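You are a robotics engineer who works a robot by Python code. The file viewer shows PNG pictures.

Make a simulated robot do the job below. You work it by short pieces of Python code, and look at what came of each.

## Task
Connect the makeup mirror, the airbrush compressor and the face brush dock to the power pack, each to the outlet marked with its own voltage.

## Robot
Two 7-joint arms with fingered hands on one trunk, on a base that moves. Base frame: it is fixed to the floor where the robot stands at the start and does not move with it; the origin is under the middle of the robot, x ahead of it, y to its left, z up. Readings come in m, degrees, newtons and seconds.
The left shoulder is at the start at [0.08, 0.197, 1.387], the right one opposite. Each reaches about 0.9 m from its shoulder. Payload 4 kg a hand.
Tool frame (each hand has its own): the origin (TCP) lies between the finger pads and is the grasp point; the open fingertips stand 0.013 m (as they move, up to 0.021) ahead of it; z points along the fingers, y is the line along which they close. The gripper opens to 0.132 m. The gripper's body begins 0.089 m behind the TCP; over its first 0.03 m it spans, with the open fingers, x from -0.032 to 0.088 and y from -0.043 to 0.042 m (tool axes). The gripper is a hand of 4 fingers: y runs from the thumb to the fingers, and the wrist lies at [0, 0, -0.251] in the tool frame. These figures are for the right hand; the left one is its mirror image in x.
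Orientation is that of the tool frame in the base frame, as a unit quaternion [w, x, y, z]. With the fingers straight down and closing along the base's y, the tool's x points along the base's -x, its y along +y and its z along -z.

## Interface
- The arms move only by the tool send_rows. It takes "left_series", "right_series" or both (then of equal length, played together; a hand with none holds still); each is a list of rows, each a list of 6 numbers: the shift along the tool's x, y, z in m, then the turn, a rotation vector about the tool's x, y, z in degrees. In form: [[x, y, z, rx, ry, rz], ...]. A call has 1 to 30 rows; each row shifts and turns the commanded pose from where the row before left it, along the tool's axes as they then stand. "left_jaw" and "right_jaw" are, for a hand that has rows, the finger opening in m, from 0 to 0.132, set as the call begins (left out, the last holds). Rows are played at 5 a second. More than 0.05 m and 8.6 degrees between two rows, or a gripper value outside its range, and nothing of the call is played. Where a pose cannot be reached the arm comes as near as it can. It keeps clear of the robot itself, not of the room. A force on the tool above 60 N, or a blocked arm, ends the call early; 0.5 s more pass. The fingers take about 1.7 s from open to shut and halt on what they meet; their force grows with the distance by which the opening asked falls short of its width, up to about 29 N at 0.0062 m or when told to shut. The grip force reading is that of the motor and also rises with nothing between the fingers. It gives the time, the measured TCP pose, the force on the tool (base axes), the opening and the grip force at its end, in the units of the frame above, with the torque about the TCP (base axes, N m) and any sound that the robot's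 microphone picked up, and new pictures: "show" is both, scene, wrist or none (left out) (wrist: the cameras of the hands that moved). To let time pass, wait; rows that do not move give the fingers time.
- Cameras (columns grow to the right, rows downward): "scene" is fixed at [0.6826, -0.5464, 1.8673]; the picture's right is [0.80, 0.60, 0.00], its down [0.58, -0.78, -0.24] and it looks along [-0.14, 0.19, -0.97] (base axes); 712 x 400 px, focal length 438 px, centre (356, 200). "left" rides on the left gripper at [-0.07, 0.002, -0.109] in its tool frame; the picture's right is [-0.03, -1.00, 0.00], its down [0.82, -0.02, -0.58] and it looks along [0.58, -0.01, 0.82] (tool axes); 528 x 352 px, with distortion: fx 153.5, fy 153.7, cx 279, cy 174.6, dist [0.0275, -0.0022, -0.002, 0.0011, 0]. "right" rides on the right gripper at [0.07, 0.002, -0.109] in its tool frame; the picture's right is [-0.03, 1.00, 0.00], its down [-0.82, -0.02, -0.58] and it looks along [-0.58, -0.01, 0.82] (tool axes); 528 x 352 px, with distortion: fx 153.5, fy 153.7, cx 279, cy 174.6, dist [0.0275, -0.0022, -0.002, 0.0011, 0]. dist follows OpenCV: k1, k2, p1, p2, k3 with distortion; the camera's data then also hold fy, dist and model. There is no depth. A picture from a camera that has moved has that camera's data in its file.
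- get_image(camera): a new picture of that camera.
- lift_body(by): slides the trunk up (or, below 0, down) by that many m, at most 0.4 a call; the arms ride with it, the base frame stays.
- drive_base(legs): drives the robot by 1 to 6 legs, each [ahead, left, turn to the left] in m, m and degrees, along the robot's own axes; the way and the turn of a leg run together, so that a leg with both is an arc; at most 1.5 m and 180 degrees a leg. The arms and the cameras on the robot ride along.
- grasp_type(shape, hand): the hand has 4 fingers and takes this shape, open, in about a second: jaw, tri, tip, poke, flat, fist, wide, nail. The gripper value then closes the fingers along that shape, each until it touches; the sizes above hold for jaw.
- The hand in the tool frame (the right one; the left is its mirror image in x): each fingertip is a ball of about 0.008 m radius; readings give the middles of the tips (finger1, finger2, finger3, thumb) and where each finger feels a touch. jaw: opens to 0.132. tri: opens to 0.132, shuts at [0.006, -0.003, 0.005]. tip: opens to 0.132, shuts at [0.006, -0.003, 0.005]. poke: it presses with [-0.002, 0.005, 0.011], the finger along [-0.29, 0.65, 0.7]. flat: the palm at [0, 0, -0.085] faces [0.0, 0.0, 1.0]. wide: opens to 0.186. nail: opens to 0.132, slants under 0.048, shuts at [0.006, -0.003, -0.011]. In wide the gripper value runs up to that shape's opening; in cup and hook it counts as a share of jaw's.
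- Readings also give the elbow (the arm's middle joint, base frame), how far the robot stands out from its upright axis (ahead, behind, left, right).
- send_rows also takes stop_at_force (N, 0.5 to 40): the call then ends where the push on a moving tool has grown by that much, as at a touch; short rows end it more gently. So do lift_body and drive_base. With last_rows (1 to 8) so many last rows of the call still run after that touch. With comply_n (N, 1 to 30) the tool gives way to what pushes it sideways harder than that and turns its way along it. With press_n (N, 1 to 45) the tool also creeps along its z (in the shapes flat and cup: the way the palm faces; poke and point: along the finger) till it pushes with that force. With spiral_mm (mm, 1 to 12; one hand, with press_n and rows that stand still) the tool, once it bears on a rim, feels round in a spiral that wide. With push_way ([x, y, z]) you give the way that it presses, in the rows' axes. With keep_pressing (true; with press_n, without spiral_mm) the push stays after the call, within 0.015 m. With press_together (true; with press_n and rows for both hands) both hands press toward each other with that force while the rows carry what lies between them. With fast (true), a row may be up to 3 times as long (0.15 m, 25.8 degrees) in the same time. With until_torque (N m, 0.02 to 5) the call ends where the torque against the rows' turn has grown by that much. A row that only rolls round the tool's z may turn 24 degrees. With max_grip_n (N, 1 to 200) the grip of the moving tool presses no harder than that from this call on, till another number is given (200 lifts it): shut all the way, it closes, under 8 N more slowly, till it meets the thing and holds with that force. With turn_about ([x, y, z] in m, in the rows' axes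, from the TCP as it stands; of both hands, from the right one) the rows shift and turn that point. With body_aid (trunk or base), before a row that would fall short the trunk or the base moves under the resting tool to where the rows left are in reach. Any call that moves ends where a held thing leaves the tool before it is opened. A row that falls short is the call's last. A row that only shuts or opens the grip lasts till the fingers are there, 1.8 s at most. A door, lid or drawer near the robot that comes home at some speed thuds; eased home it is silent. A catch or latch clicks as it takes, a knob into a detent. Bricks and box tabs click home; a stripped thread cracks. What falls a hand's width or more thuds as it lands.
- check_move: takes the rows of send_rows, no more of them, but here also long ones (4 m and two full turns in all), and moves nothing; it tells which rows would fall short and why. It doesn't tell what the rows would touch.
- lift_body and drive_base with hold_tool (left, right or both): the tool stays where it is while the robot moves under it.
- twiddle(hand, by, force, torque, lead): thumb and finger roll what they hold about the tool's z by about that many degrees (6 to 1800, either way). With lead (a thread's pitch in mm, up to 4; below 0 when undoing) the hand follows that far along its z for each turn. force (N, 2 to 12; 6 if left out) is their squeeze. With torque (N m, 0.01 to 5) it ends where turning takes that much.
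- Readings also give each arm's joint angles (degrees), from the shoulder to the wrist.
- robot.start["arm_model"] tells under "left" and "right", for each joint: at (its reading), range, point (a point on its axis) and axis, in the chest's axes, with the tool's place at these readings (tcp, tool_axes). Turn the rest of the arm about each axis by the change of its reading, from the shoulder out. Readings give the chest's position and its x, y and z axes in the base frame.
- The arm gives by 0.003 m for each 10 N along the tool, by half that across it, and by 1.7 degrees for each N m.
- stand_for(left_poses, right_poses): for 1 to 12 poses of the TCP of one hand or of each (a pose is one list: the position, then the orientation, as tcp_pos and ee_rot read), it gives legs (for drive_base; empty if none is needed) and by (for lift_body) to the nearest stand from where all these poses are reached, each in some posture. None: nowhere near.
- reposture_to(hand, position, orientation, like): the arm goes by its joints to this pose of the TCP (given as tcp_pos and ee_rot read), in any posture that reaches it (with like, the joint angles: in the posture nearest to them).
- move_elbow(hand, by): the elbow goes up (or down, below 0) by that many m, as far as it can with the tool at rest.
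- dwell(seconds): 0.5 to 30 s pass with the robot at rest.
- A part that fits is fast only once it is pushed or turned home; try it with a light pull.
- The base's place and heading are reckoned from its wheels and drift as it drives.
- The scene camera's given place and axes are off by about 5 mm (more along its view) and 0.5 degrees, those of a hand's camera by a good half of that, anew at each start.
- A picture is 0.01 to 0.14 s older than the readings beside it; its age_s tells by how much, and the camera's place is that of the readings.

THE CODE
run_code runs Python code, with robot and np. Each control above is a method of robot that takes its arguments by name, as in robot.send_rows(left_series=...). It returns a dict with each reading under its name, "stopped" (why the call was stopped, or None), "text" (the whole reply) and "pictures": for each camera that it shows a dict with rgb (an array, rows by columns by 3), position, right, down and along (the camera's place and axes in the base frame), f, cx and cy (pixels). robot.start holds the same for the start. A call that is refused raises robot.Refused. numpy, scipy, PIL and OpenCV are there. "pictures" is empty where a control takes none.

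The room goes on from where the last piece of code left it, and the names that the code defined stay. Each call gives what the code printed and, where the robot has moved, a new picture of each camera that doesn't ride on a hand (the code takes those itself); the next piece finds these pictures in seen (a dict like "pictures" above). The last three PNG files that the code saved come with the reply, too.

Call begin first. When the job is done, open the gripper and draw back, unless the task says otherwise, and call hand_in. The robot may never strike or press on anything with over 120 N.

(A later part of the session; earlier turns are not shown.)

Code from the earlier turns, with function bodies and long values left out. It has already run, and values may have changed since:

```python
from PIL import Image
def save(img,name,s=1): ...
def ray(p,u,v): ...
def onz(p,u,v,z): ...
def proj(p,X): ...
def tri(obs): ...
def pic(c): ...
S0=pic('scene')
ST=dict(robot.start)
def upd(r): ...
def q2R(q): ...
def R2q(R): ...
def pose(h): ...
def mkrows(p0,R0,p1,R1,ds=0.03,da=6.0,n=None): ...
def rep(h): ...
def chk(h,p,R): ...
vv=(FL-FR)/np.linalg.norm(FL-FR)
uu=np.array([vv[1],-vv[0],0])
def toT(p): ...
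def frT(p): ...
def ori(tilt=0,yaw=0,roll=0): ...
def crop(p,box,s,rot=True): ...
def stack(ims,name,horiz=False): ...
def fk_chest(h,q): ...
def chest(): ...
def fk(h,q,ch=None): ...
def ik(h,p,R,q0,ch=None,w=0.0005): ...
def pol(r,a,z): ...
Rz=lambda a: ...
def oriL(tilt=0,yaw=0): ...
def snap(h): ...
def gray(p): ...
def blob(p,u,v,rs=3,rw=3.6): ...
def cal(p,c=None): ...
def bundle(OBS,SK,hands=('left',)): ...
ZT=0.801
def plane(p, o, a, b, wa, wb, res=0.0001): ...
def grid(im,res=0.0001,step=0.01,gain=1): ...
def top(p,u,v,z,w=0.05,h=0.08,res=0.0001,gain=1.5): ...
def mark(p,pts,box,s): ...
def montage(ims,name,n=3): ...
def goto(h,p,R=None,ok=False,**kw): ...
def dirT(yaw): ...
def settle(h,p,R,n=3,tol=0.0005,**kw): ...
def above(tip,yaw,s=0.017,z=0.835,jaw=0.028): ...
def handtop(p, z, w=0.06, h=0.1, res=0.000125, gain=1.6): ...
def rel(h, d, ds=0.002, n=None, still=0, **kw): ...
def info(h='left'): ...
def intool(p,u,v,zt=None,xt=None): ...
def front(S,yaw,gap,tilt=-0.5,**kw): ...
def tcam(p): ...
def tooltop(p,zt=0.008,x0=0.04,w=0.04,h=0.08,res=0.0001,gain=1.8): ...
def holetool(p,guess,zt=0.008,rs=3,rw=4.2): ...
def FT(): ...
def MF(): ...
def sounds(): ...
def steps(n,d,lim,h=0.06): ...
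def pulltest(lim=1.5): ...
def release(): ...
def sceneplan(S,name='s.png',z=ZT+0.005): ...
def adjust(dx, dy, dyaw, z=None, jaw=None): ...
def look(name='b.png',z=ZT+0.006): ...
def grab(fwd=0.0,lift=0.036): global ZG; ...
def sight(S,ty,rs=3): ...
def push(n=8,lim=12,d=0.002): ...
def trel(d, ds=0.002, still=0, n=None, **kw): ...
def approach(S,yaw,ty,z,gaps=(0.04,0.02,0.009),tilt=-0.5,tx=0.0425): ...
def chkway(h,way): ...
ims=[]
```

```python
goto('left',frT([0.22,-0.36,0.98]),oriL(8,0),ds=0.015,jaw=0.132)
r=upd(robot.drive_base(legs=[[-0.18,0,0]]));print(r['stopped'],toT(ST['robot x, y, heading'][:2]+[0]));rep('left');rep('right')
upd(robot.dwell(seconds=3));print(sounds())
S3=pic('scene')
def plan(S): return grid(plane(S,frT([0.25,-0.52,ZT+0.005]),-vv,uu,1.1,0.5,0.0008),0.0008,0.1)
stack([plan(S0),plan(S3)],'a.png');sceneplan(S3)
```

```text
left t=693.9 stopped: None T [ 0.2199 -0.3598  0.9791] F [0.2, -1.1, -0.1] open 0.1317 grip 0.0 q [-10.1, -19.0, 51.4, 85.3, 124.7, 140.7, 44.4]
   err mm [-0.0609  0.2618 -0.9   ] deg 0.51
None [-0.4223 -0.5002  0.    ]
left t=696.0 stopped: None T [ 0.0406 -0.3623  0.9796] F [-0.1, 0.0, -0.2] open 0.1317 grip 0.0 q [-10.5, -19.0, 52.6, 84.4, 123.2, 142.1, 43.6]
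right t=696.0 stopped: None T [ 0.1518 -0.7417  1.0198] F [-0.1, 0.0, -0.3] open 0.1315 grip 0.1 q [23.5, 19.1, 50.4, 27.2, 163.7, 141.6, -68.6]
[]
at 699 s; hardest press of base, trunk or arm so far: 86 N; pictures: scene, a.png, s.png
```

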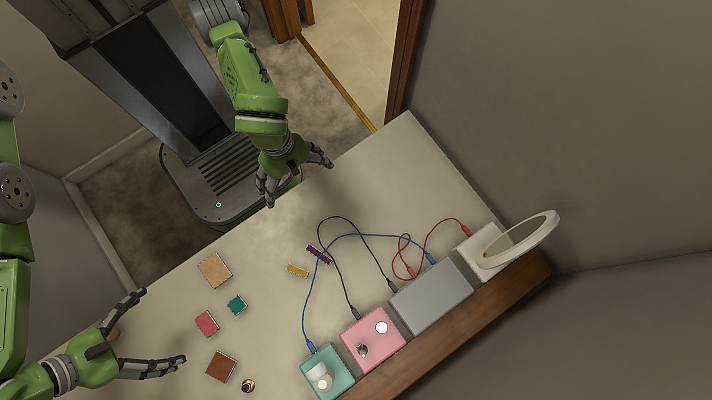

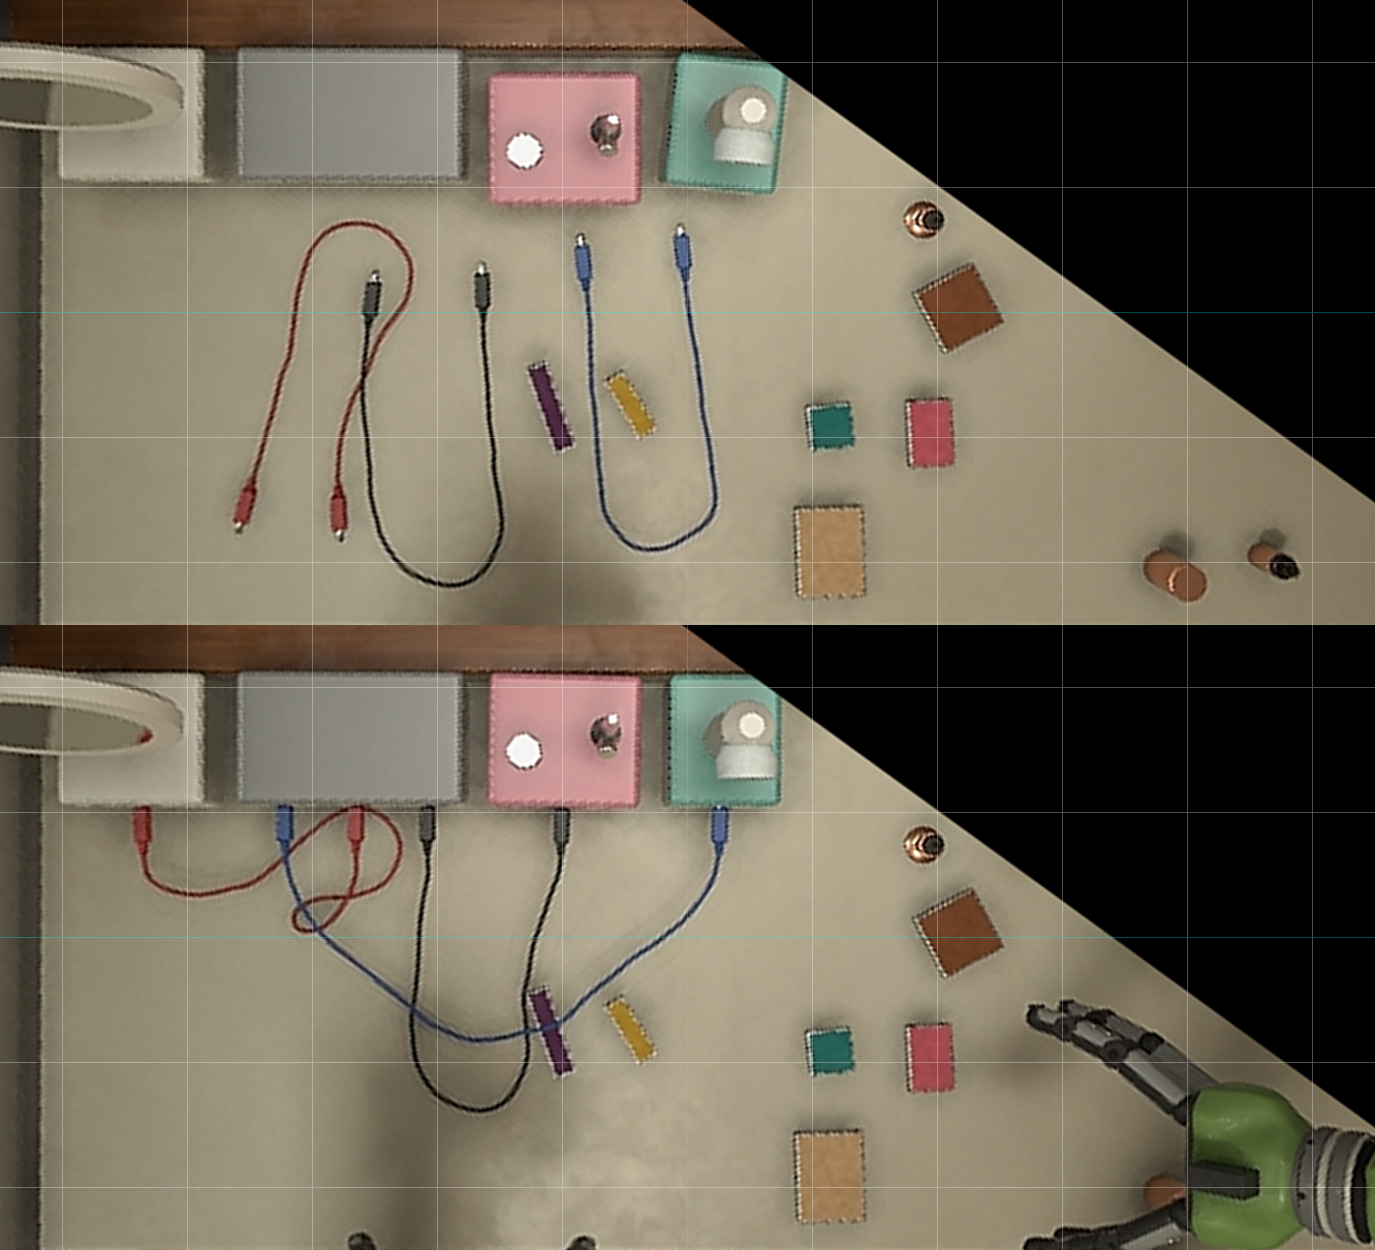

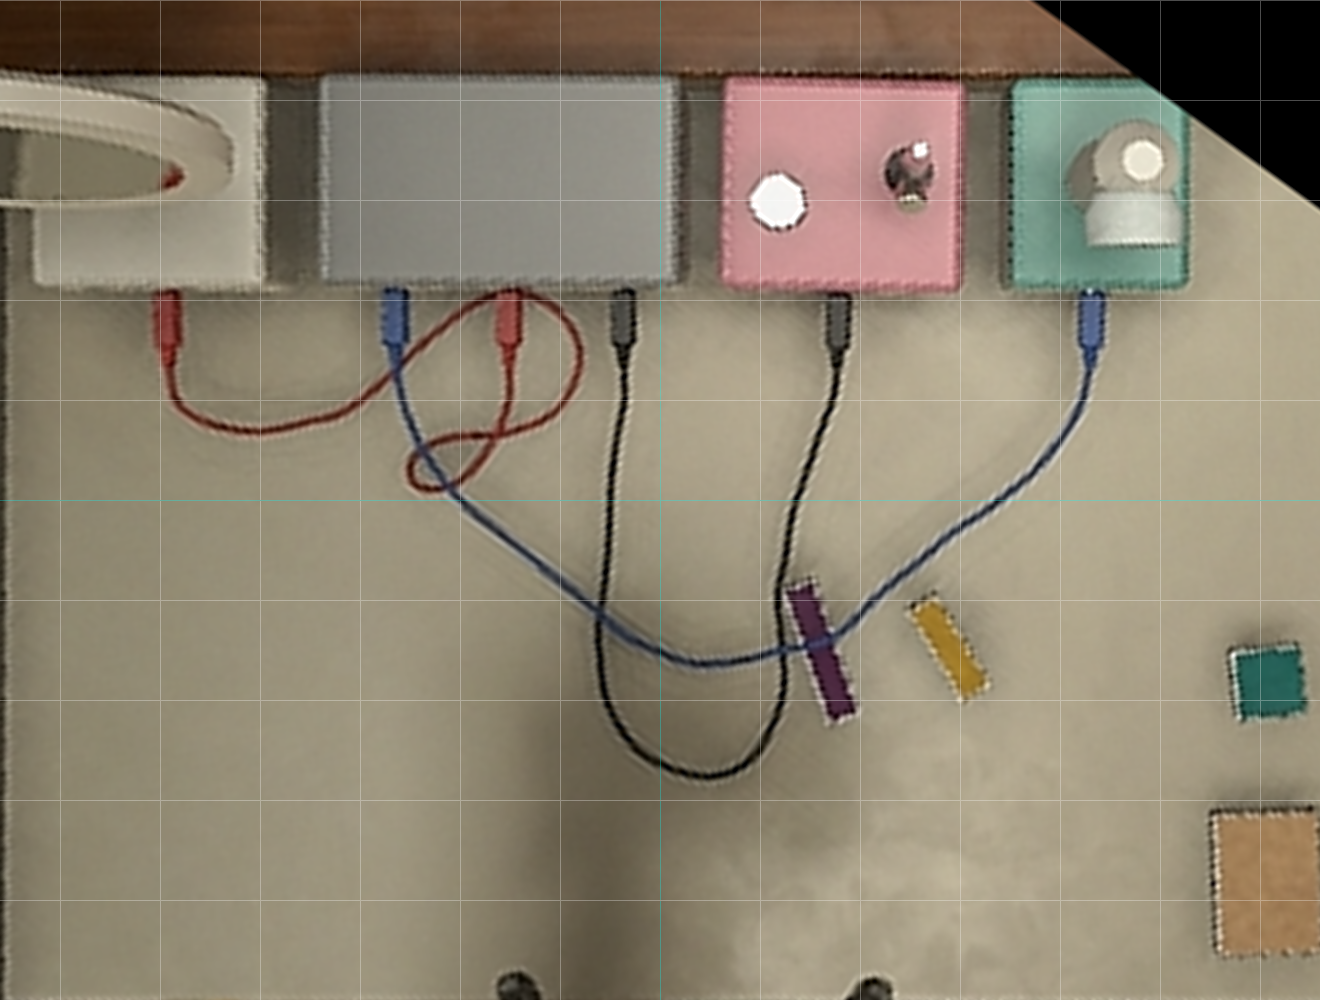

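Request:
hand_in()

```text
Handed in.
```

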